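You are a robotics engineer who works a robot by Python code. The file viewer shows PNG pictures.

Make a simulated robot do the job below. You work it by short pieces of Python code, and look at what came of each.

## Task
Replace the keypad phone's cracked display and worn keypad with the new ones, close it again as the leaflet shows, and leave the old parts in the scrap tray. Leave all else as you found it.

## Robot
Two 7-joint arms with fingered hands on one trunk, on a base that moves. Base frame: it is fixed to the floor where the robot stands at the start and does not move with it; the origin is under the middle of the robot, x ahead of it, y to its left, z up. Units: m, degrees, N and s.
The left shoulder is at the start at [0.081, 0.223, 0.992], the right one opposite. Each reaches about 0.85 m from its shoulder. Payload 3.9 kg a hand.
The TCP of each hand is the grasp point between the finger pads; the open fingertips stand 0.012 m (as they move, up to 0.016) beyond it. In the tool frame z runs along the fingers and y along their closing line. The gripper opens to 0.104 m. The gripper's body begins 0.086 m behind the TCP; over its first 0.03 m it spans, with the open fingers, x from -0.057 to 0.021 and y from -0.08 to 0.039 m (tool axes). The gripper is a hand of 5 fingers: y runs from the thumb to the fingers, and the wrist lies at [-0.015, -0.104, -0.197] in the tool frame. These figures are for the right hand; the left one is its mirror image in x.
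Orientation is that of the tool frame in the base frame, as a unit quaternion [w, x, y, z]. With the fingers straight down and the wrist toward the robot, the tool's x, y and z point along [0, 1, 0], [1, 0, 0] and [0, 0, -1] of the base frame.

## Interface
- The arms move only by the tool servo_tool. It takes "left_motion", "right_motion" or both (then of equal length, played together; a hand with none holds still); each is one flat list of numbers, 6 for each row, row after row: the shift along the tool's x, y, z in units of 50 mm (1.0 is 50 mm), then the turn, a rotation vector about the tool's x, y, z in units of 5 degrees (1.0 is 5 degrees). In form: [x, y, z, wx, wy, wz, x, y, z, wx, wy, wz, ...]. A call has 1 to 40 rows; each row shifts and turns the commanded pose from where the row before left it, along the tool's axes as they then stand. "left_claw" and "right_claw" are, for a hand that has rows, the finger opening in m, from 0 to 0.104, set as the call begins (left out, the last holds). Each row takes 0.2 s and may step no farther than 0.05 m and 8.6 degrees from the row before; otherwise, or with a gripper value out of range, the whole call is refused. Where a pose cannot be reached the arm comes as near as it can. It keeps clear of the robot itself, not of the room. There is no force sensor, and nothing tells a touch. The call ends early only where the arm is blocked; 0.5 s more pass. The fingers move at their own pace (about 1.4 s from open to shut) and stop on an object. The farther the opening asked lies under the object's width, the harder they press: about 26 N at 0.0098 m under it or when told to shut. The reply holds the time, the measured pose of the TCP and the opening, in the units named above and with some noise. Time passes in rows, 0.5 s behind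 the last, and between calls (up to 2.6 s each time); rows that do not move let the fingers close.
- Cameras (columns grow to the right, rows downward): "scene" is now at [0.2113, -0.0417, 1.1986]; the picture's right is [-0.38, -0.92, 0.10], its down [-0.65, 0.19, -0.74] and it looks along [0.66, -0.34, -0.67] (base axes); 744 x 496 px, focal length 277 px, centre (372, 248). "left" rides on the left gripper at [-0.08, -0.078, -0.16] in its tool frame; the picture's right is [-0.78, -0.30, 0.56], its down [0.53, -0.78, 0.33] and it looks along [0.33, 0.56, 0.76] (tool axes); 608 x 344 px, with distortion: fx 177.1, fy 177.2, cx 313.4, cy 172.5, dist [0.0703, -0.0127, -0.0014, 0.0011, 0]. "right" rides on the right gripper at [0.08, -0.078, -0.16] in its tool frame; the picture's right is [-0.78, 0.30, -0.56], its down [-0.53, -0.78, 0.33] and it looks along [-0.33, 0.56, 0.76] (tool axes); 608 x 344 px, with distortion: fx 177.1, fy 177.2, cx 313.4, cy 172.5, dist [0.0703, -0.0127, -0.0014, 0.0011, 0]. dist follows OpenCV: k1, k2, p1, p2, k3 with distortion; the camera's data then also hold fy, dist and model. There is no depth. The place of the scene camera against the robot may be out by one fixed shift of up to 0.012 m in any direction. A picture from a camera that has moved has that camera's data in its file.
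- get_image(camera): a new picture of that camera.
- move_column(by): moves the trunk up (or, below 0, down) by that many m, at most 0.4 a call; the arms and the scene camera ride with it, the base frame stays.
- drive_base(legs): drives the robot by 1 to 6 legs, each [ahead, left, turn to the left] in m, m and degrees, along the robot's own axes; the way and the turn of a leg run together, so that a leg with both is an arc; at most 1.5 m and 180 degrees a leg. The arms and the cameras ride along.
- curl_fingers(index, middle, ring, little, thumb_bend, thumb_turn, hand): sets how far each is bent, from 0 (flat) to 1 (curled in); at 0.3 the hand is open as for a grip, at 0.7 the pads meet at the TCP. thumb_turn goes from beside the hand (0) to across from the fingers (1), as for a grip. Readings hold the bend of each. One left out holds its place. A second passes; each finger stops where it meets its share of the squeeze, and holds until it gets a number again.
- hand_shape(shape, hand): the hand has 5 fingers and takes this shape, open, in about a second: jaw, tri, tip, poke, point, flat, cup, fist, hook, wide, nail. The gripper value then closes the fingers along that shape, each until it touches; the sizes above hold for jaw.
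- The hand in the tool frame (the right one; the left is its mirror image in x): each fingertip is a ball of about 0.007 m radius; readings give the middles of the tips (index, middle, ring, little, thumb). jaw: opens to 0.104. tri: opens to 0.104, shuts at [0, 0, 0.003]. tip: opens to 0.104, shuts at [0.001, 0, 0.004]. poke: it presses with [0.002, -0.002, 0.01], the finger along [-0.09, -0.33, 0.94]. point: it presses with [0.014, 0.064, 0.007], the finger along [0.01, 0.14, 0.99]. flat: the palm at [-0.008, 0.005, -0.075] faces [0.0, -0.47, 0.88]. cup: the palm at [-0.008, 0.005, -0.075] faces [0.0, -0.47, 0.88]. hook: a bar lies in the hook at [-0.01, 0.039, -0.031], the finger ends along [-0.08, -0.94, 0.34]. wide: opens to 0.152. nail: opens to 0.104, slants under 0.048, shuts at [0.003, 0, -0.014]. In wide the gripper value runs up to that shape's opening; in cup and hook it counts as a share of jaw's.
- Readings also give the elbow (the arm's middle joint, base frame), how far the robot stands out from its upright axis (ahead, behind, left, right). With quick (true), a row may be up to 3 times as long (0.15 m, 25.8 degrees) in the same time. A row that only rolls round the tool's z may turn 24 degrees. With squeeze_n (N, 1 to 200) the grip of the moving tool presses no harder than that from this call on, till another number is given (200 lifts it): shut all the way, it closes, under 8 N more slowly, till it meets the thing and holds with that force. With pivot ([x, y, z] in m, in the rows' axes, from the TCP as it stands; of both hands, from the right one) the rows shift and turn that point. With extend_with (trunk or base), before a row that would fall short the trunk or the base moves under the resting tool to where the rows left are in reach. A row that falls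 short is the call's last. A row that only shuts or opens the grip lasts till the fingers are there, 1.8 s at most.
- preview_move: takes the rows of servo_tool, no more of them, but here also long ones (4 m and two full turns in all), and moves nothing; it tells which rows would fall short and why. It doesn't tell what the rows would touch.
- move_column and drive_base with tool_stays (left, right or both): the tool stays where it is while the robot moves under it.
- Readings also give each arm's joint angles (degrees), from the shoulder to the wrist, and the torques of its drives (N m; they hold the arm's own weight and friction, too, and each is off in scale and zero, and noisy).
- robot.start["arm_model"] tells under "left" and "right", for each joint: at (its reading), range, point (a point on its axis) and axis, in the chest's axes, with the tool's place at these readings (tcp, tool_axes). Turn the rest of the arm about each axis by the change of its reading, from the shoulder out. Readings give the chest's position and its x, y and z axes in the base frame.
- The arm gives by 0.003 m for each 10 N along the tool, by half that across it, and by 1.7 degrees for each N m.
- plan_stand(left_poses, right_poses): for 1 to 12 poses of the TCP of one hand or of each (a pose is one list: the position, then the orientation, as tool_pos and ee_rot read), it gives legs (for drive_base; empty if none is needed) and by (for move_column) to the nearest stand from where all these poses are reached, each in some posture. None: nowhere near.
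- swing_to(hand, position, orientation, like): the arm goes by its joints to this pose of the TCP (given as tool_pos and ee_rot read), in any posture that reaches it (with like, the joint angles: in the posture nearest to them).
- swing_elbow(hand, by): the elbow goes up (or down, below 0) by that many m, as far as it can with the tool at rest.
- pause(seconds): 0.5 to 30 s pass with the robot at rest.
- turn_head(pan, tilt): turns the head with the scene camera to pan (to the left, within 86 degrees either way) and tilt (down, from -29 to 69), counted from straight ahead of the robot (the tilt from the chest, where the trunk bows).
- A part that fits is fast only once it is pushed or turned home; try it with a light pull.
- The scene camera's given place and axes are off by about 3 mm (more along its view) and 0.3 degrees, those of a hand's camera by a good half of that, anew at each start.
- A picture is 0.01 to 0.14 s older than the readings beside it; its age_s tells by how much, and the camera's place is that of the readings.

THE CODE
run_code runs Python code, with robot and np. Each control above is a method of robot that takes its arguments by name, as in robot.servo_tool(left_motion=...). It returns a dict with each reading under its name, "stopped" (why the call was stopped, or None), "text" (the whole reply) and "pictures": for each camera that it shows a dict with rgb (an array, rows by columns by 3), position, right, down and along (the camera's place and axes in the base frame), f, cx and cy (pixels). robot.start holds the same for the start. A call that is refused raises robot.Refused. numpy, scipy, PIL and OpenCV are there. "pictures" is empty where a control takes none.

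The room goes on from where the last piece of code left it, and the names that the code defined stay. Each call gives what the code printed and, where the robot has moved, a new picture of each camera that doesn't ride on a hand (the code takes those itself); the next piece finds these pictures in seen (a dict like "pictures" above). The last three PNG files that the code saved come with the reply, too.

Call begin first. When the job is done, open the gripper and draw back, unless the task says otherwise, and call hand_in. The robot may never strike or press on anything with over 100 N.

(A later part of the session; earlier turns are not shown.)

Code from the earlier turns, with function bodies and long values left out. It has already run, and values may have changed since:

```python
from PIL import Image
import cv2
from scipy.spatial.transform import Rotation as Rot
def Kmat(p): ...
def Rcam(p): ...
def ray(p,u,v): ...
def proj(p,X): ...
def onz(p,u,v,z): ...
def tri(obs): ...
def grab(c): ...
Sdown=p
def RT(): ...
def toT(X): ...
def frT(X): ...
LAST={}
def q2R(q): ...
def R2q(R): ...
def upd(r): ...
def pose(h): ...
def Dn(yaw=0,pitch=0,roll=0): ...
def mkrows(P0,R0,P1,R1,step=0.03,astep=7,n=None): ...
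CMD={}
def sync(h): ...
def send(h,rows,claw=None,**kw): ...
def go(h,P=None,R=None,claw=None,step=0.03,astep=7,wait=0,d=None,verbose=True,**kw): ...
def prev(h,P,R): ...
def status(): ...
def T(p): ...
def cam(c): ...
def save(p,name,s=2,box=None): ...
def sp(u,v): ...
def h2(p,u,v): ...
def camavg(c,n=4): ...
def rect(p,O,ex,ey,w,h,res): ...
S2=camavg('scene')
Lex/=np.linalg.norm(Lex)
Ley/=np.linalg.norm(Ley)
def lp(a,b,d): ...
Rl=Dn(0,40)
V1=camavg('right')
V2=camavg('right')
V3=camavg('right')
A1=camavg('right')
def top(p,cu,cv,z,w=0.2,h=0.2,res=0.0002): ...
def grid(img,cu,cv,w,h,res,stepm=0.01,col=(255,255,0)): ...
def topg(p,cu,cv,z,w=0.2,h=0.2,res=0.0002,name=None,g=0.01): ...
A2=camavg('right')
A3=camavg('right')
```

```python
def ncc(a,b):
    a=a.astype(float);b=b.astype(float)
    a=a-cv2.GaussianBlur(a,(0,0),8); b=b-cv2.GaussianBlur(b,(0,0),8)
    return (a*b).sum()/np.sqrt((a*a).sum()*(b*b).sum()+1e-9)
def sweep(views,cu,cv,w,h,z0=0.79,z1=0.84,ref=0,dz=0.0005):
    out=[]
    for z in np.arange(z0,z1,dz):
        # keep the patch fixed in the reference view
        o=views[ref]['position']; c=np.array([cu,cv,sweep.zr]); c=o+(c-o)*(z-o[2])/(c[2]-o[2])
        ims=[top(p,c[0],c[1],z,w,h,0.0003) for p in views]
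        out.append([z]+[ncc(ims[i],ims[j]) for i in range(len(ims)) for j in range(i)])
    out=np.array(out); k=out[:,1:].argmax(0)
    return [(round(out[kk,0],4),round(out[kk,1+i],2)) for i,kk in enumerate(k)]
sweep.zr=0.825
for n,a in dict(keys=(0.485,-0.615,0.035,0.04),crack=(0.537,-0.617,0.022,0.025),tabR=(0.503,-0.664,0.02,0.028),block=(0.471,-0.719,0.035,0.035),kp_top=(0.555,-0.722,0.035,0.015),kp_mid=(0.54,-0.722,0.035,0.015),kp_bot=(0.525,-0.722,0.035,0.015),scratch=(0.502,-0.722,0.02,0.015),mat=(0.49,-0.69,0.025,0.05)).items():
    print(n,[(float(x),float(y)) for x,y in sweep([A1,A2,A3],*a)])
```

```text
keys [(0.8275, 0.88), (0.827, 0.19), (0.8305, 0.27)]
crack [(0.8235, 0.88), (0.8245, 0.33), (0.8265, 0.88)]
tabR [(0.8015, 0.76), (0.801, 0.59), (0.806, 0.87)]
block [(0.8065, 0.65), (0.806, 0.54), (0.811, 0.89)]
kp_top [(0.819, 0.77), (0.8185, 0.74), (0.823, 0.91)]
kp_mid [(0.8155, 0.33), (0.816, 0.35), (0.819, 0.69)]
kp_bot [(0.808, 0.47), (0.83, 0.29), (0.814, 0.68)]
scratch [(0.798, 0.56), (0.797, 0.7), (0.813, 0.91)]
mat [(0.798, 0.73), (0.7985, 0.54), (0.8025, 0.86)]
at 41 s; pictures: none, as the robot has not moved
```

```python
from scipy.optimize import least_squares
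AM=robot.start['arm_model']
def fk(h,q,chest=None):
    m=AM[h]; Rm=np.eye(3); t=np.zeros(3); pts=[]
    for i in range(7):
        a=np.array(m['axis'][i]);a/=np.linalg.norm(a); p=np.array(m['point'][i])
        pts.append(Rm@p+t)
        Ri=Rot.from_rotvec(a*np.radians(q[i]-m['at'][i])).as_matrix()
        t=t+Rm@(p-Ri@p); Rm=Rm@Ri
    cp,cR=chest if chest else (toT(LAST['chest position']),RT().T@np.array(LAST['chest axes']).T)
    return cp+cR@(Rm@np.array(m['tcp'])+t), cR@Rm@np.array(m['tool_axes']).T, [cp+cR@x for x in pts]
def ik(h,P,R,q0=None,chest=None,w=0.002):
    rg=np.array(AM[h]['range']); mid=rg.mean(1); half=(rg[:,1]-rg[:,0])/2
    q0=np.array(LAST[h+'_joint angles'] if q0 is None else q0,float)
    def f(q):
        p,Rm,_=fk(h,q,chest)
        return np.r_[(p-P)*10,Rot.from_matrix(Rm@R.T).as_rotvec()*2,w*10*((q-mid)/half)**3]
    s=least_squares(f,np.clip(q0,rg[:,0]+.1,rg[:,1]-.1),bounds=(rg[:,0],rg[:,1]))
    p,Rm,pts=fk(h,s.x,chest)
    return s.x.round(0),round(float(np.linalg.norm(p-P)),4),pts[3].round(3)
print(fk('right',LAST['right_joint angles'])[0],pose('right')[0])
for n,h,P,Rr in [('phone90','right',[0.50,-0.615,0.825],Dn(90)),('phone0','right',[0.50,-0.615,0.825],Dn(0)),('tray','right',[0.50,-0.83,0.83],Dn(90)),('tray','right',[0.50,-0.83,0.83],Dn(45)),('kp','right',[0.54,-0.72,0.82],Dn(90)),('aside','right',[0.5,-0.5,0.82],Dn(90)),
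   ('Lphone','left',[0.50,-0.615,0.825],Dn(-90)),('Lphone','left',[0.50,-0.615,0.825],Dn(-60,20)),('Ldisp','left',[0.55,0.25,0.80],Dn(0)),('Ldisp','left',[0.55,0.25,0.80],Dn(-90))]:
    print(n,ik(h,np.array(P),Rr),ik(h,np.array(P),Rr,q0=[40,110,-20,120,110,-60,20] if h=='right' else [110,20,-70,90,-100,80,-90]))
print(toT(onz(Sdown,76,70,0.8)))
```

```text
[ 0.5295 -0.8054  0.8726] [ 0.5315 -0.8073  0.8725]
phone90 (array([-28., 119.,  24., 102., -30.,  58.,  95.]), 0.0, array([ 0.25 , -0.816,  1.132])) (array([ 81.,  72., -62., 102., 118., -81., -63.]), 0.0, array([ 0.24 , -0.84 ,  0.981]))
phone0 (array([-14., 110.,  20., 134.,  62., -53.,  68.]), 0.0, array([ 0.196, -0.84 ,  1.112])) (array([ 80.,  81., -65., 134.,  60., -72.,  55.]), 0.0, array([ 0.194, -0.855,  0.998]))
tray (array([-30., 118.,  11.,  64., -20.,  86.,  63.]), 0.0, array([ 0.248, -0.822,  1.117])) (array([  95.,   76.,  -77.,   64.,  123., -101.,  -98.]), 0.0, array([ 0.225, -0.847,  1.007]))
tray (array([  7., 110., -16.,  86., -29.,  54., 106.]), 0.0, array([ 0.157, -0.843,  1.121])) (array([ 68.,  92., -55.,  86., 121., -69., -57.]), 0.0, array([ 0.138, -0.861,  1.022]))
kp (array([-35., 121.,  23.,  78., -22.,  72.,  77.]), 0.0, array([ 0.271, -0.81 ,  1.122])) (array([ 88.,  70., -70.,  78., 121., -91., -82.]), 0.0, array([ 0.253, -0.836,  0.991]))
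aside (array([ 99.,  62., -85., 111., -65.,  65., 133.]), 0.0, array([ 0.298, -0.815,  1.007])) (array([ 83.,  60., -65., 111., 109., -73., -44.]), 0.0, array([ 0.299, -0.81 ,  0.965]))
Lphone (array([ 109.,  -16.,  -98.,   72.,  -90.,   44., -172.]), 0.0142, array([ 0.439, -0.198,  1.05 ])) (array([ 109.,  -16.,  -98.,   72.,  -90.,   44., -172.]), 0.0142, array([ 0.439, -0.198,  1.05 ]))
Lphone (array([ 102.,  -10.,  -97.,   88., -138.,   43., -118.]), 0.0, array([ 0.451, -0.164,  1.013])) (array([ 102.,  -10.,  -97.,   88., -138.,   43., -118.]), 0.0, array([ 0.451, -0.164,  1.013]))
Ldisp (array([  23.,   98.,  -21.,   94.,  -90.,   41., -172.]), 0.0052, array([0.146, 0.238, 1.055])) (array([  23.,   98.,  -21.,   94.,  -90.,   41., -172.]), 0.0052, array([0.146, 0.238, 1.055]))
Ldisp (array([  94.,   51., -147.,    2., -164., -114., -129.]), 0.0144, array([0.344, 0.159, 0.969])) (array([  94.,   51., -147.,    2., -164., -114., -129.]), 0.0144, array([0.344, 0.159, 0.969]))
[0.6261 0.2229 0.8   ]
at 41 s; pictures: none, as the robot has not moved
```

```python
def swing(h,P,R,like=None):
    a=dict(hand=h,position=[float(x) for x in frT(P)],orientation=R2q(RT()@R))
    if like is not None: a['like']=[float(x) for x in like]
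    r=upd(robot.swing_to(**a)); CMD[h]=(np.array(P,float),R); print(h,pose(h)[0],LAST[h+'_joint angles']); return r
go('right',[0.53,-0.75,0.97],Dn(15,15))
go('right',[0.45,-0.64,1.03],Dn(45,0))
status()
q=ik('right',np.array([0.45,-0.64,1.03]),Dn(45),q0=[60,110,-40,120,110,-70,-10]);print(q)
swing('right',[0.45,-0.64,1.03],Dn(45),like=q[0])
status()
```

```text
right at [ 0.5304 -0.7466  0.9704] err mm [0.4 3.4 0.4] deg [ 0.3 -0.1  0.1] gap 0.0001
right at [ 0.4508 -0.6385  1.0322] err mm [0.8 1.5 2.2] deg [ 0.2 -0.1 -0.2] gap 0.0001
robot x, y, heading [0.1687, -0.2667, 21.1]
stands out [0.477, 0.434, 0.475, 0.549]
trunk travel left (down, up) [-0.144, 0.247]
left_joint angles [115.4, 36.4, -65.2, 131.6, -98.6, 110.0, -90.6]
right_joint angles [28.8, 130.6, -3.6, 112.7, -26.8, 57.1, 142.9]
left [ 0.4615 -0.2119  0.9793] elbow [0.4004 0.0904 1.0821]
right [ 0.4508 -0.6385  1.0322] elbow [ 0.0881 -0.7837  1.2222]
(array([112.,  81., -57., 113., 115., -91.,  -5.]), 0.0, array([ 0.191, -0.856,  1.037]))
right [ 0.4506 -0.6397  1.0304] [93.7, 79.8, -39.4, 113.4, 112.3, -92.4, -4.5]
robot x, y, heading [0.1687, -0.2667, 21.1]
stands out [0.477, 0.431, 0.476, 0.615]
trunk travel left (down, up) [-0.144, 0.247]
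left_joint angles [112.1, 36.5, -65.5, 132.2, -101.1, 109.8, -90.9]
right_joint angles [93.7, 79.8, -39.4, 113.4, 112.3, -92.4, -4.5]
left [ 0.4626 -0.2112  0.9793] elbow [0.3989 0.0892 1.0845]
right [ 0.4506 -0.6397  1.0304] elbow [ 0.1949 -0.8537  1.0319]
at 48 s; pictures: scene
```

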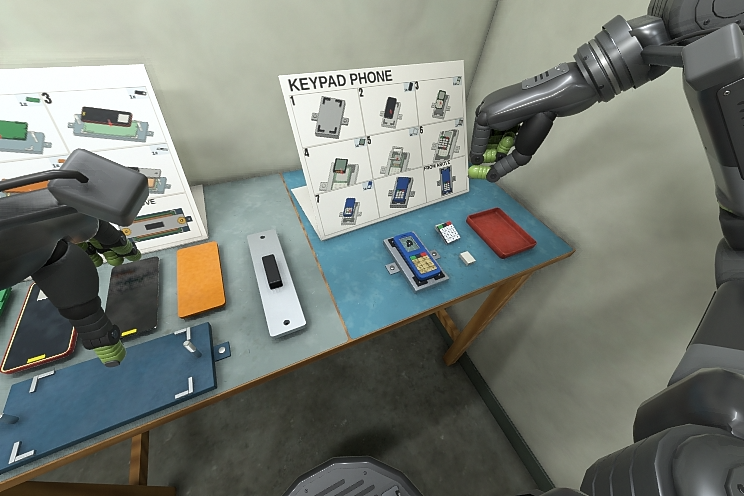

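```python
CAL={'right':[A1,A2,A3],'left':[],'scene':[]}
for P,Rr in [([0.52,-0.66,0.90],Dn(45)),([0.57,-0.62,0.875],Dn(90)),([0.56,-0.56,0.875],Dn(90)),([0.56,-0.56,0.875],Dn(90,25)),([0.54,-0.62,0.875],Dn(90,0,-20)),([0.56,-0.68,0.875],Dn(75,0,15)),([0.52,-0.62,0.94],Dn(90))]:
    go('right',P,Rr,wait=3)
    CAL['right'].append(camavg('right'))
status()
ims=[np.array(Image.fromarray(p['rgb'])) for p in CAL['right'][3:9]]
Image.fromarray(np.vstack([np.hstack(ims[i:i+2]) for i in (0,2,4)])).save('a.png')
ims=[topg(p,0.505,-0.615,0.827,0.09,0.14,0.0003) for p in CAL['right']]
Image.fromarray(np.vstack([np.hstack(ims[i:i+5]) for i in (0,5)])).save('b.png')
```

```text
right at [ 0.5206 -0.6602  0.8989] err mm [ 0.6 -0.2 -1.1] deg [0.2 0.1 0.2] gap 0.0001
right at [ 0.5715 -0.6206  0.874 ] err mm [ 1.5 -0.6 -1. ] deg [ 0.2 -0.2  0.3] gap 0.0001
right at [ 0.5608 -0.5593  0.8744] err mm [ 0.8  0.7 -0.6] deg [ 0.1 -0.1  0.1] gap 0.0001
right at [ 0.5602 -0.5601  0.8741] err mm [ 0.2 -0.1 -0.9] deg [ 0.2  0.1 -0. ] gap 0.0001
right at [ 0.5395 -0.6202  0.874 ] err mm [-0.5 -0.2 -1. ] deg [0.2 0.  0.3] gap 0.0001
right at [ 0.5611 -0.6795  0.8743] err mm [ 1.1  0.5 -0.7] deg [-0.2  0.1 -0. ] gap 0.0001
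right at [ 0.5207 -0.6197  0.9392] err mm [ 0.7  0.3 -0.8] deg [-0.1  0.  -0.1] gap 0.0001
robot x, y, heading [0.1687, -0.2668, 21.1]
stands out [0.53, 0.433, 0.474, 0.581]
trunk travel left (down, up) [-0.146, 0.246]
left_joint angles [113.9, 36.1, -64.4, 131.8, -99.4, 110.8, -90.7]
right_joint angles [85.6, 61.9, -44.0, 93.4, 116.1, -101.0, -51.5]
left [ 0.4627 -0.2113  0.9794] elbow [0.3979 0.0875 1.083 ]
right [ 0.5207 -0.6197  0.9392] elbow [ 0.2919 -0.8177  0.9842]
at 60 s; pictures: scene, a.png, b.png
```

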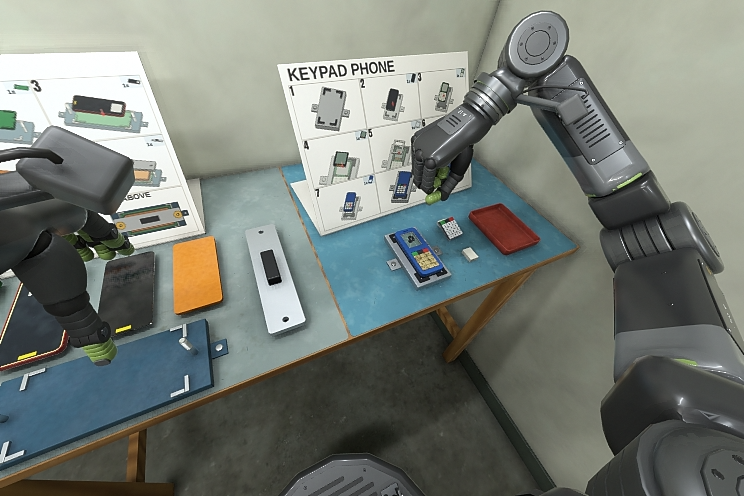

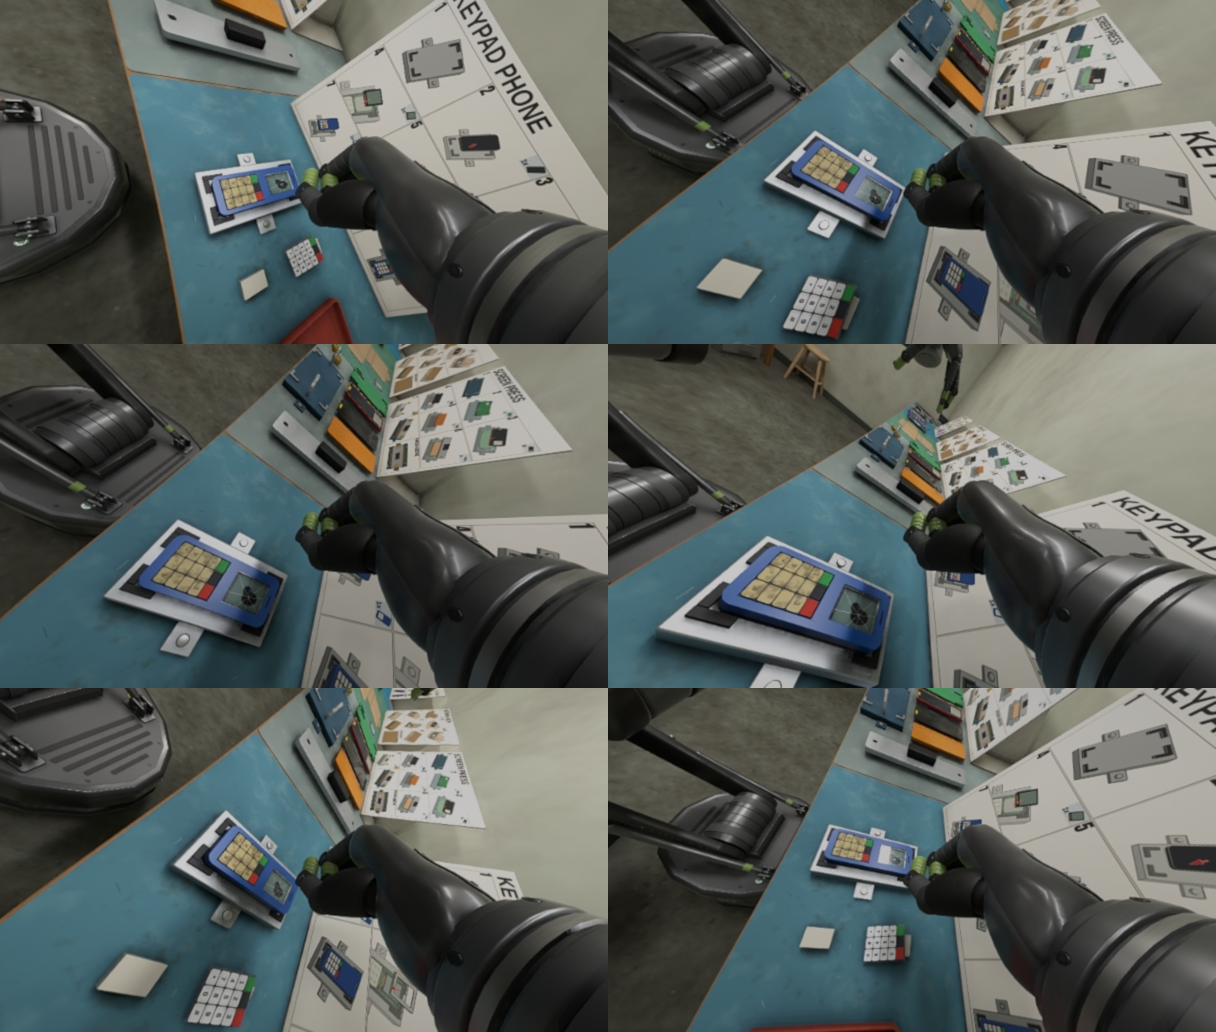

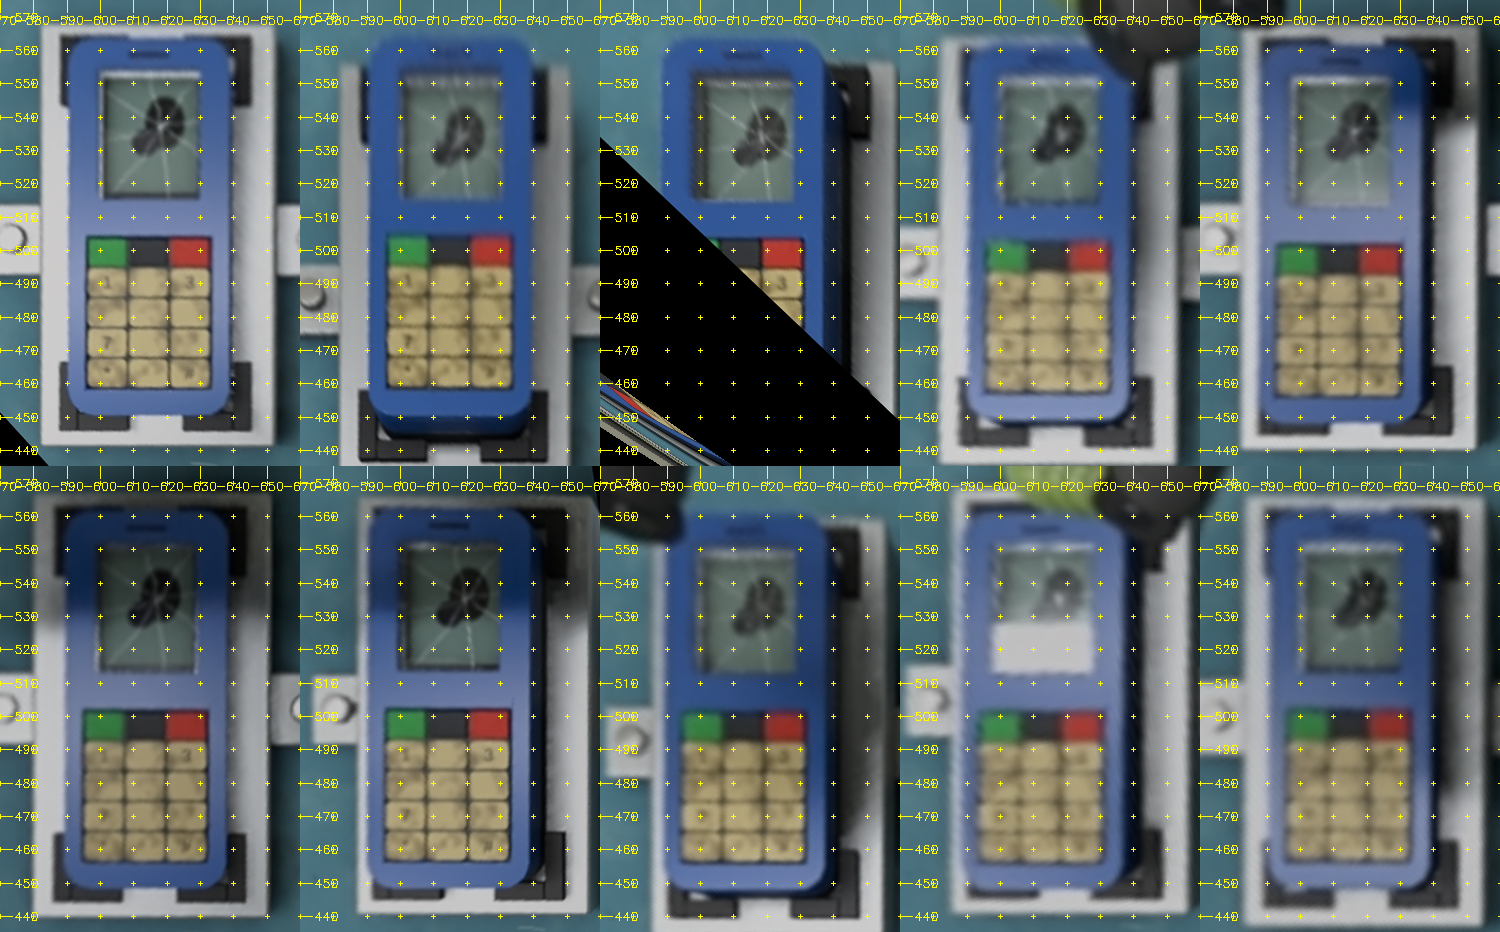

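```python
go('right',[0.47,-0.76,0.98],Dn(60))
upd(robot.hand_shape(shape='fist',hand='left')); sync('left')
LP=[([0.50,-0.42,0.92],Dn(-30,10)),([0.53,-0.50,0.88],Dn(-30,15)),([0.55,-0.52,0.88],Dn(-60,20)),([0.55,-0.60,0.88],Dn(-60,30)),([0.55,-0.56,0.88],Dn(-80,35)),([0.54,-0.52,0.88],Dn(-45,20,15)),([0.50,-0.50,0.88],Dn(-10,25))]
for P,Rr in LP: print(ik('left',np.array(P),Rr))
```

```text
right at [ 0.4715 -0.7592  0.9812] err mm [1.5 0.8 1.2] deg [ 0.1 -0.3 -0. ] gap 0.0001
(array([ 123.,   12.,  -94.,  116., -118.,   71.,  -96.]), 0.0, array([ 0.435, -0.041,  1.134]))
(array([ 118.,   -1.,  -99.,  103., -130.,   68.,  -91.]), 0.0, array([ 0.447, -0.117,  1.103]))
(array([ 111.,    7.,  -98.,   97., -124.,   37., -127.]), 0.0, array([ 0.456, -0.069,  1.067]))
(array([ 101.,   -3.,  -92.,   88., -144.,   37., -119.]), 0.0, array([ 0.458, -0.126,  1.012]))
(array([ 109.,    6., -105.,   87.,  -90.,    4., -172.]), 0.0006, array([ 0.458, -0.075,  1.052]))
(array([ 118.,   -5., -101.,  101., -139.,   67., -102.]), 0.0, array([ 0.445, -0.139,  1.101]))
(array([ 126.,  -15., -105.,  105., -131.,   89.,  -62.]), 0.0, array([ 0.418, -0.193,  1.138]))
at 63 s; pictures: scene
```

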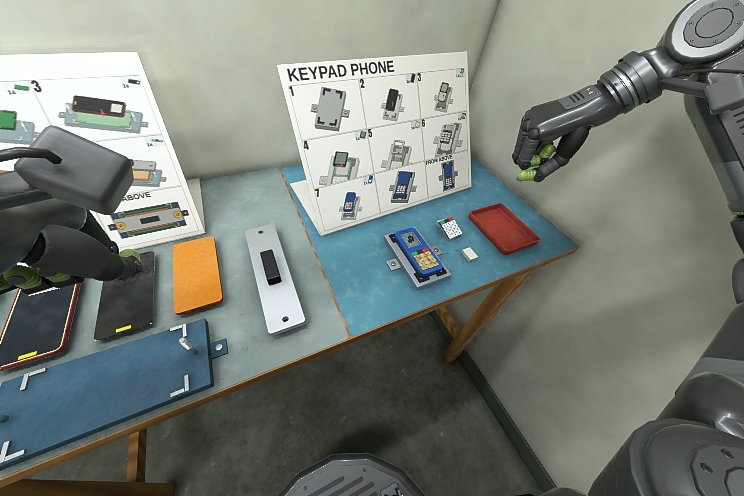

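```python
CAL['scene'].append(camavg('scene'))
for i in [0,1,5,2,3]:
    P,Rr=LP[i]
    r=go('left',P,Rr,wait=3)
    if r.get('stopped'): break
    CAL['left'].append(camavg('left'))
status()
ims=[p['rgb'] for p in CAL['left']]+[np.zeros_like(CAL['left'][0]['rgb'])]*3
Image.fromarray(np.vstack([np.hstack(ims[i:i+2]) for i in (0,2,4)])).save('a.png')
ims=[topg(p,0.505,-0.615,0.827,0.09,0.14,0.0003) for p in CAL['left']]
Image.fromarray(np.hstack(ims)).save('b.png')
```

```text
left at [ 0.4976 -0.4195  0.9198] err mm [-2.4  0.5 -0.2] deg [ 0. -0. -0.] gap 0.0
left at [ 0.5267 -0.5009  0.8805] err mm [-3.3 -0.9  0.5] deg [-0.  0.  0.] gap 0.0
left at [ 0.5372 -0.5202  0.8795] err mm [-2.8 -0.2 -0.5] deg [-0.2  0.3 -0.1] gap 0.0
left at [ 0.5482 -0.5201  0.8815] err mm [-1.8 -0.1  1.5] deg [-0.3  0.2 -0.1] gap 0.0
left at [ 0.5467 -0.6002  0.8836] err mm [-3.3 -0.2  3.6] deg [ 0.   0.3 -0.2] gap 0.0
robot x, y, heading [0.1687, -0.2667, 21.1]
stands out [0.532, 0.434, 0.277, 0.615]
trunk travel left (down, up) [-0.146, 0.246]
left_joint angles [99.5, -2.2, -88.9, 90.2, -143.5, 39.8, -122.9]
right_joint angles [83.6, 84.7, -38.5, 91.8, 118.5, -97.6, -43.9]
left [ 0.5467 -0.6002  0.8836] elbow [ 0.4577 -0.1222  0.9999]
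right [ 0.4717 -0.7593  0.981 ] elbow [ 0.1744 -0.8578  1.0137]
at 72 s; pictures: scene, a.png, b.png
```

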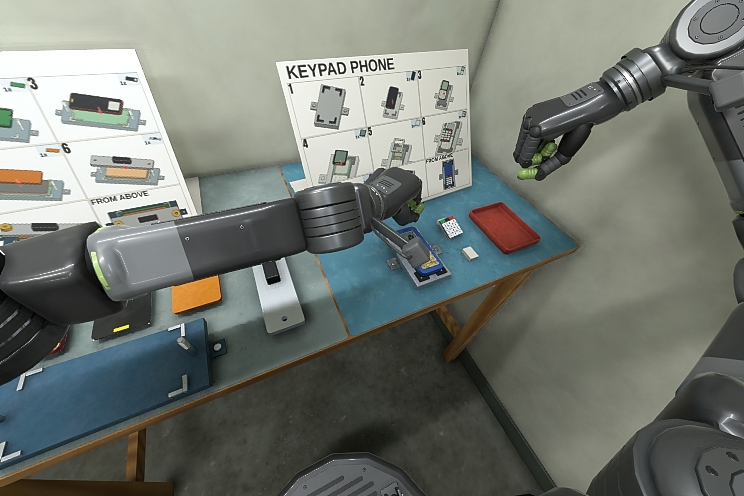

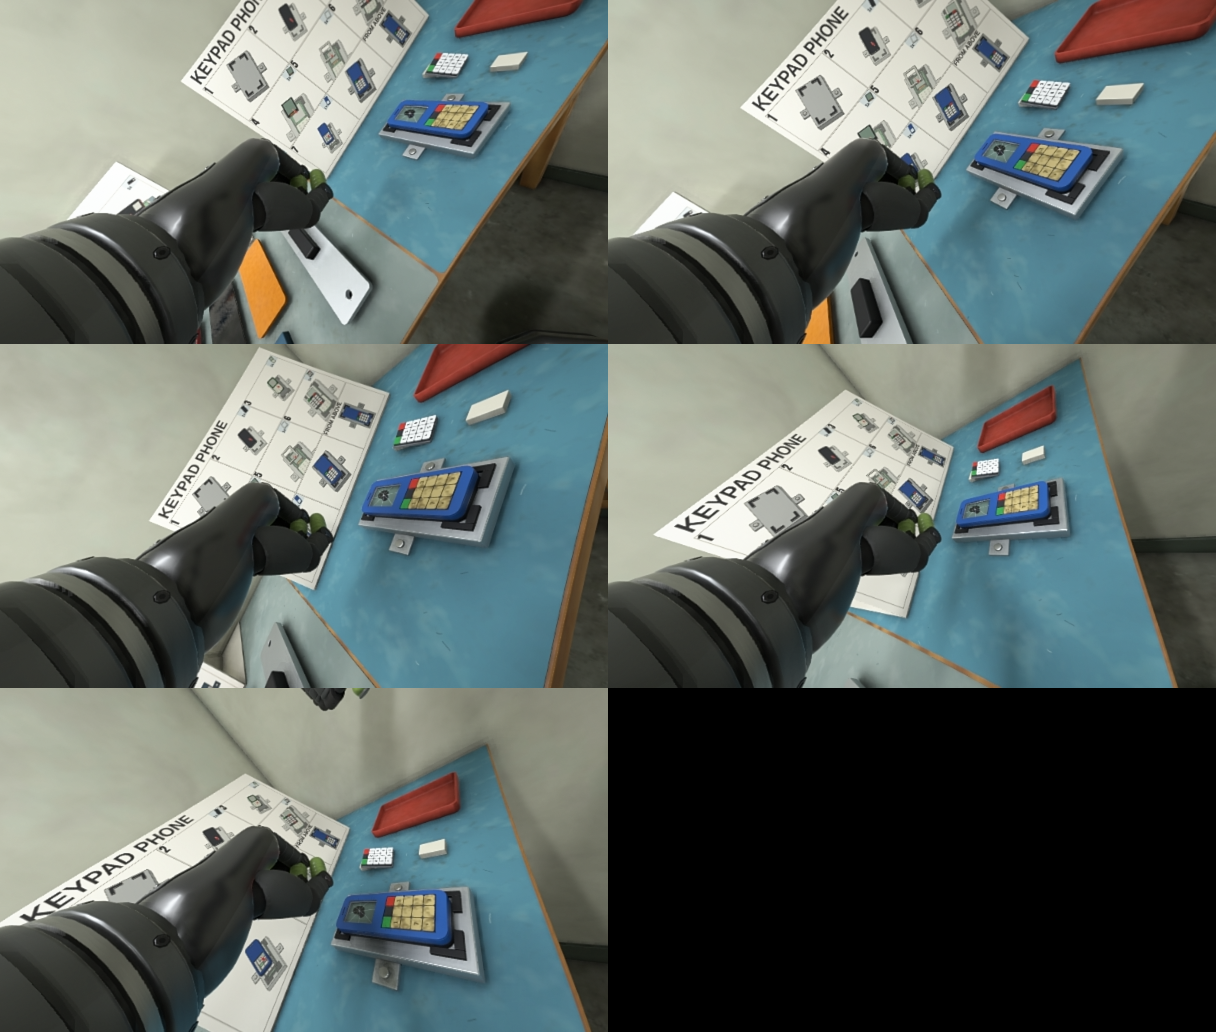

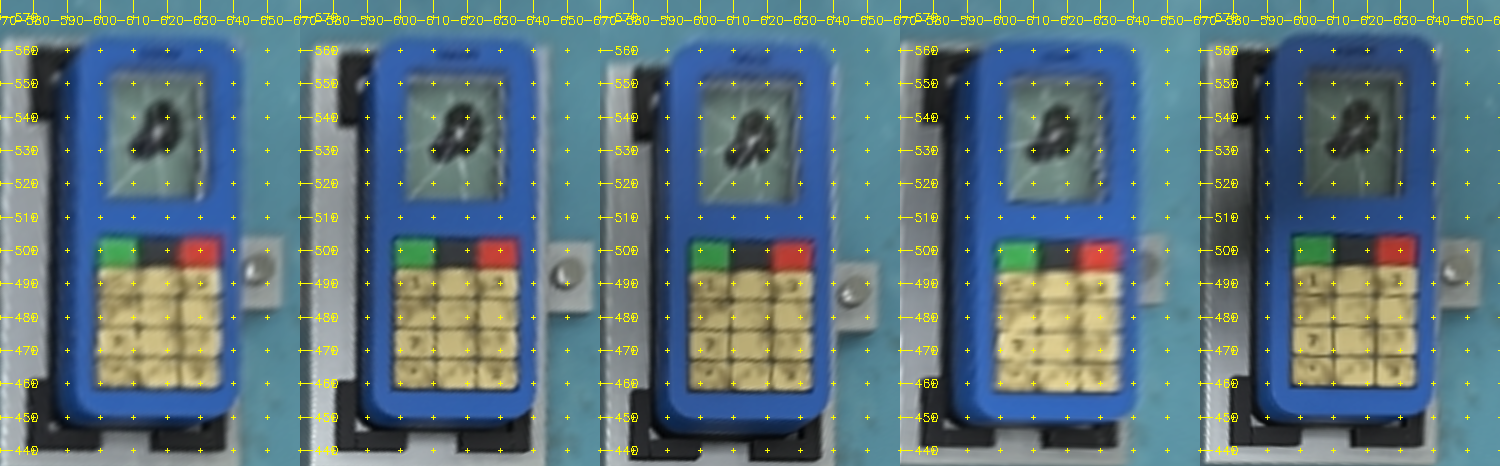

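```python
CORR={c:np.zeros(8) for c in ['left','right','scene']}
def corr(p,x):
    q=dict(p); Rc=Rcam(p); U,_,Vt=np.linalg.svd(Rc); Rc=U@Vt
    q['position']=np.array(p['position'])+Rc@x[:3]
    Rn=Rc@Rot.from_rotvec(x[3:6]).as_matrix()
    q['right'],q['down'],q['along']=Rn.T
    q['cx']=p['cx']+x[6]; q['cy']=p['cy']+x[7]
    return q
def patch(p,C,ex,ey,half,res):
    n=int(round(half/res)); return rect(p,np.array(C)-n*res*(np.array(ex)+np.array(ey)),ex,ey,(2*n+1.01)*res,(2*n+1.01)*res,res)
def match(tpl,p,C,ex,ey,half,res,srch):
    im=patch(p,C,ex,ey,half+srch,res)
    m=cv2.matchTemplate(im.astype(np.float32),tpl.astype(np.float32),cv2.TM_CCOEFF_NORMED)
    j,i=np.unravel_index(m.argmax(),m.shape)
    if i in(0,m.shape[1]-1) or j in(0,m.shape[0]-1): return None,0
    sub=lambda a,b,c:0.5*(a-c)/(a-2*b+c)
    di=i+sub(*m[j,i-1:i+2])-(m.shape[1]-1)/2; dj=j+sub(*m[j-1:j+2,i])-(m.shape[0]-1)/2
    return np.array(C)+res*(di*np.array(ex)+dj*np.array(ey)),float(m.max())
EX=np.array([0,-1.,0]);EY=np.array([-1.,0,0])
views=[('right',p) for p in CAL['right']]+[('left',p) for p in CAL['left']]+[('scene',p) for p in CAL['scene']+[S2]]+[('right',V1),('right',V2),('right',V3)]
iV1=len(views)-3
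ky=np.array([-np.cos(.35),0,-np.sin(.35)])
feats=[([0.495,-0.604,0.828],EX,EY,0.011,0),([0.495,-0.625,0.828],EX,EY,0.011,0),([0.468,-0.604,0.828],EX,EY,0.011,0),([0.468,-0.625,0.828],EX,EY,0.011,0),([0.536,-0.616,0.825],EX,EY,0.011,0),
 ([0.503,-0.560,0.803],EX,EY,0.014,0),([0.503,-0.667,0.803],EX,EY,0.013,0),([0.471,-0.725,0.808],EX,EY,0.018,0),([0.552,-0.726,0.819],EX,ky,0.014,0),([0.533,-0.726,0.813],EX,ky,0.014,0)]
for a,b in [(0.075,0.06),(0.08,0.16),(0.135,0.12),(0.08,0.25),(0.135,0.21),(0.215,0.245),(0.345,0.245),(0.33,0.2),(0.015,0.115),(0.018,0.205),(0.05,0.0),(0.13,0.0)]:
    feats.append((lp(a,b,0),Lex,Ley,0.022,iV1))
FX=np.array([f[0] for f in feats],float)
def gather():
    obs=[]
    for k,(C,ex,ey,half,ref) in enumerate(feats):
        C=FX[k]; pr=corr(views[ref][1],CORR[views[ref][0]]); res=half/35
        tpl=patch(pr,C,ex,ey,half,res)
        for vi,(c,p) in enumerate(views):
            pc=corr(p,CORR[c]); uv=proj(pc,C)[0]
            if (C-pc['position'])@pc['along']<0.03 or not(12<uv[0]<p['rgb'].shape[1]-12 and 12<uv[1]<p['rgb'].shape[0]-12): continue
            X,s=match(tpl,pc,C,ex,ey,half,res,30*res)
            if s>0.78: obs.append((k,vi,proj(pc,X)[0]))
    return obs
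cams=['left','right','scene']
def ba(obs,usec=True):
    global FX
    def f(x):
        cs={c:x[8*i:8*i+8] for i,c in enumerate(cams)}; X=x[24:].reshape(-1,3)
        pcs=[corr(p,cs[c]) for c,p in views]
        r=[proj(pcs[vi],X[k])[0]-uv for k,vi,uv in obs]
        pri=[cs[c]/np.array([.003]*3+[.004]*3+[.7 if usec else .001]*2)*0.3*(0.25 if c=='scene' else 1) for c in cams]
        return np.r_[np.ravel(r),np.ravel(pri),(X-FX).ravel()*3]
    s=least_squares(f,np.r_[np.ravel([CORR[c] for c in cams]),FX.ravel()],loss='soft_l1',f_scale=0.4,x_scale='jac',max_nfev=30)
    for i,c in enumerate(cams): CORR[c]=s.x[8*i:8*i+8]
    FX=s.x[24:].reshape(-1,3); r=s.fun[:2*len(obs)].reshape(-1,2)
    return r
for it in range(2):
    obs=gather(); r=ba(obs); print(len(obs),'median px',np.median(np.linalg.norm(r,axis=1)))
for c in cams: print(c,CORR[c][:3]*1000,np.degrees(CORR[c][3:6]),CORR[c][6:])
print(FX)
for vi in range(len(views)):
    m=[i for i,o in enumerate(obs) if o[1]==vi]; print(vi,views[vi][0],len(m),np.median(r[m],0).round(2) if m else '',np.median(np.linalg.norm(r[m],axis=1)).round(2) if m else '')
```

```text
244 median px 0.40232849226076606
248 median px 0.41857549553541795
left [3.4979 1.0766 1.4809] [-0.0994 -0.1793 -0.0558] [ 0.2352 -0.1376]
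right [-3.4702  3.8021  1.822 ] [0.2516 0.112  0.1256] [-1.1063  0.2958]
scene [ 5.6552 -3.2542 -6.5278] [ 0.2406 -0.0935  0.1555] [-0.1461 -0.7111]
[[ 0.4932 -0.6046  0.8263]
 [ 0.493  -0.626   0.8264]
 [ 0.4662 -0.6047  0.8261]
 [ 0.4661 -0.626   0.8263]
 [ 0.534  -0.6165  0.8221]
 [ 0.5009 -0.5603  0.8009]
 [ 0.5001 -0.6669  0.8008]
 [ 0.4679 -0.7252  0.8064]
 [ 0.5487 -0.7261  0.8167]
 [ 0.53   -0.7264  0.8097]
 [ 0.7425 -0.525   1.0026]
 [ 0.6949 -0.5307  0.9202]
 [ 0.7191 -0.5833  0.9525]
 [ 0.651  -0.5318  0.8443]
 [ 0.6741 -0.5849  0.8768]
 [ 0.6638 -0.6657  0.8443]
 [ 0.6715 -0.8004  0.8407]
 [ 0.6931 -0.7812  0.8815]
 [ 0.7124 -0.4684  0.9588]
 [ 0.6694 -0.4722  0.8837]
 [ 0.7695 -0.5009  1.0503]
 [ 0.7751 -0.5759  1.0505]]
0 right 12 [-0.15  0.18] 0.41
1 right 16 [-0.2  -0.02] 0.24
2 right 10 [0.43 0.  ] 0.44
3 right 17 [ 0.07 -0.47] 0.49
4 right 13 [-0.89  0.81] 1.16
5 right 7 [-0.13  0.14] 0.26
6 right 8 [-0.   -0.51] 0.66
7 right 10 [ 0.08 -0.08] 0.28
8 right 14 [0.51 0.37] 0.74
9 right 12 [ 0.05 -0.52] 0.53
10 left 20 [0.34 0.11] 0.37
11 left 18 [-0.33  0.17] 0.39
12 left 14 [-0.11 -1.42] 1.43
13 left 15 [-0.31  0.08] 0.31
14 left 13 [0.62 0.13] 0.63
15 scene 16 [0.02 0.01] 0.15
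16 scene 15 [0.03 0.02] 0.14
17 right 12 [ 0.05 -0.24] 0.4
18 right 5 [-0.27  0.42] 0.43
19 right 1 [0.63 0.51] 0.81
at 72 s; pictures: none, as the robot has not moved
```

```python
for vi,(c,p) in enumerate(views):
    m=[o for o in obs if o[1]==vi]
    if len(m)<6: continue
    pc=corr(p,CORR[c])
    def f(x):
        q=corr(pc,np.r_[x,0,0]); return np.r_[np.ravel([proj(q,FX[k])[0]-uv for k,_,uv in m]),x/np.array([.01]*3+[.02]*3)*0.2]
    s=least_squares(f,np.zeros(6),loss='soft_l1',f_scale=0.3)
    print(vi,c,(Rcam(pc)@s.x[:3]*1000).round(1),np.degrees(Rcam(pc)@s.x[3:]).round(2),np.median(np.abs(s.fun[:-6])).round(2))
for i in range(5):
    upd(robot.pause(seconds=0.5)); p=cam('left'); P,Rr=pose('left')
    print(P,p['position'],Rr.T@(p['position']-P),p['along'],p['age_s'])
```

```text
0 right [-0.2 -1.4  0.1] [ 0.38 -0.    0.02] 0.13
1 right [ 0.6 -0.6  0.2] [0.18 0.15 0.1 ] 0.06
2 right [ 0.3 -0.7 -0.2] [ 0.12 -0.02  0.  ] 0.06
3 right [ 0.1  0.3 -1.2] [ 0.08 -0.18  0.06] 0.08
4 right [-1.6 -0.6 -1.5] [-0.04 -0.34 -0.11] 0.12
5 right [ 0.9 -0.9 -0.2] [ 0.2   0.25 -0.03] 0.05
6 right [ 0.   0.2 -0.5] [0.15 0.08 0.03] 0.18
7 right [-1.6  2.3 -0.6] [-0.54 -0.48 -0.26] 0.07
8 right [-1.   0.1 -0.7] [-0.1  -0.38 -0.14] 0.14
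9 right [-0.9  0.  -1.9] [ 0.22 -0.21 -0.01] 0.1
10 left [-0.2 -0.5 -1.2] [-0.02 -0.07 -0.02] 0.08
11 left [-0.3 -0.  -1. ] [-0.01 -0.2   0.04] 0.06
12 left [-0.  -0.8  1.1] [-0.09  0.01 -0.05] 0.06
13 left [0.8 0.5 0.5] [-0.02  0.08 -0.06] 0.08
14 left [-0.5 -0.1 -0.2] [ 0.01  0.04 -0.01] 0.05
15 scene [ 0.1 -0.2  0.2] [0.02 0.02 0.02] 0.08
16 scene [-0.2  0.2 -0.3] [-0.02 -0.03 -0.01] 0.08
17 right [ 0.  -0.2  1.1] [0.1  0.15 0.03] 0.1
[ 0.5468 -0.6001  0.8834] [ 0.4056 -0.5118  0.9843] [-0.0791 -0.0773 -0.1602] [ 0.7163 -0.5824 -0.3845] 0.034
[ 0.5468 -0.6001  0.8833] [ 0.4056 -0.5118  0.9843] [-0.0791 -0.0773 -0.1603] [ 0.7162 -0.5822 -0.3846] 0.041
[ 0.5468 -0.6001  0.8834] [ 0.4056 -0.5118  0.9843] [-0.0791 -0.0773 -0.1602] [ 0.7163 -0.5823 -0.3845] 0.049
[ 0.5468 -0.6001  0.8834] [ 0.4056 -0.5118  0.9843] [-0.0791 -0.0773 -0.1602] [ 0.7163 -0.5823 -0.3845] 0.023
[ 0.5468 -0.6001  0.8834] [ 0.4056 -0.5118  0.9843] [-0.0791 -0.0773 -0.1602] [ 0.7162 -0.5823 -0.3845] 0.031
at 74 s; pictures: scene
```

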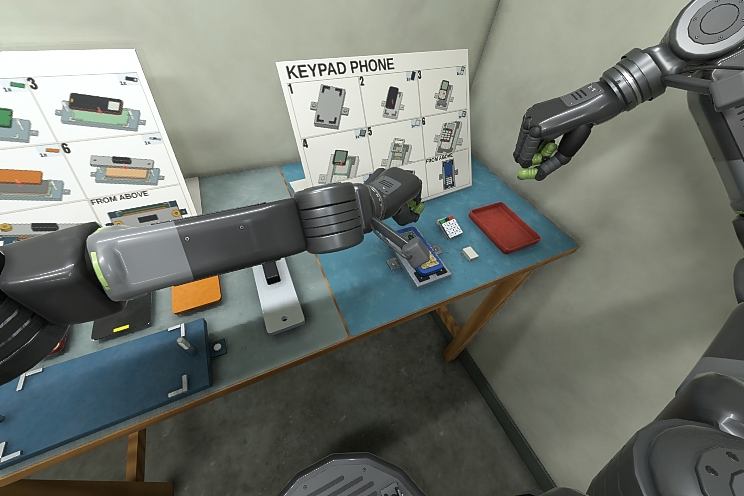

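```python
from scipy.sparse import lil_matrix
def ba2(obs,VP):
    global FX
    nv=len(views); FX0=FX.copy()
    ks=np.array([o[0] for o in obs]); vs=np.array([o[1] for o in obs]); uvs=np.array([o[2] for o in obs])
    def f(x):
        cs={c:np.r_[x[6*i:6*i+6],0,0] for i,c in enumerate(cams)}; vp=x[18:18+6*nv].reshape(-1,6); X=x[18+6*nv:].reshape(-1,3)
        r=np.zeros((len(obs),2))
        for vi,(c,p) in enumerate(views):
            m=vs==vi
            if m.any(): r[m]=proj(corr(p,cs[c]+np.r_[vp[vi],0,0]),X[ks[m]])-uvs[m]
        r=r/0.12; n=np.linalg.norm(r,axis=1,keepdims=True)+1e-9; r=r*np.sqrt(4*np.log1p((n/2)**2))/n
        pri=[cs[c][:6]/np.array([.002]*3+[.003]*3)*(0.25 if c=='scene' else 1) for c in cams]
        return np.r_[r.ravel(),np.ravel(pri),(vp/np.array([.0008]*3+[.003]*3)).ravel(),(X-FX0).ravel()/0.01]
    s=least_squares(f,np.r_[np.ravel([CORR[c][:6] for c in cams]),VP.ravel(),FX.ravel()],x_scale=0.001,max_nfev=25)
    for i,c in enumerate(cams): CORR[c]=np.r_[s.x[6*i:6*i+6],0,0]
    FX=s.x[18+6*nv:].reshape(-1,3); print('med',np.median(np.abs(s.fun[:2*len(obs)]))*0.12)
    return s.x[18:18+6*nv].reshape(-1,6)
VP=np.zeros((len(views),6))
VP=ba2(obs,VP)
for c in cams: print(c,CORR[c][:3]*1000,np.degrees(CORR[c][3:6]))
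print(FX[:10])
def vw(i): return corr(views[i][1],CORR[views[i][0]]+np.r_[VP[i],0,0])
go('left',[0.50,-0.44,0.93],Dn(-45,20))
a=topg(vw(11),0.51,-0.60,0.798,0.36,0.24,0.0003,g=0.02);b=topg(vw(0),0.51,-0.60,0.798,0.36,0.24,0.0003,g=0.02)
Image.fromarray(np.vstack([a,b])).save('a.png')
```

```text
med 0.03306364271172224
left [2.4018 0.5986 0.9742] [-0.0642 -0.1583 -0.0929]
right [-0.9161  1.6968  0.8615] [0.021  0.0232 0.0358]
scene [ 3.1026 -4.8451 -7.4582] [0.0145 0.1558 0.1832]
[[ 0.4932 -0.6042  0.8279]
 [ 0.493  -0.6257  0.8279]
 [ 0.4661 -0.6043  0.8278]
 [ 0.466  -0.6256  0.8279]
 [ 0.534  -0.6162  0.8234]
 [ 0.5007 -0.56    0.8027]
 [ 0.5003 -0.6671  0.8021]
 [ 0.4682 -0.7253  0.8073]
 [ 0.5492 -0.7264  0.8176]
 [ 0.5304 -0.7267  0.8106]]
left at [ 0.4979 -0.4395  0.933 ] err mm [-2.1  0.5  3. ] deg [-0.3 -0.1 -0. ] gap 0.0
at 76 s; pictures: scene, a.png
```

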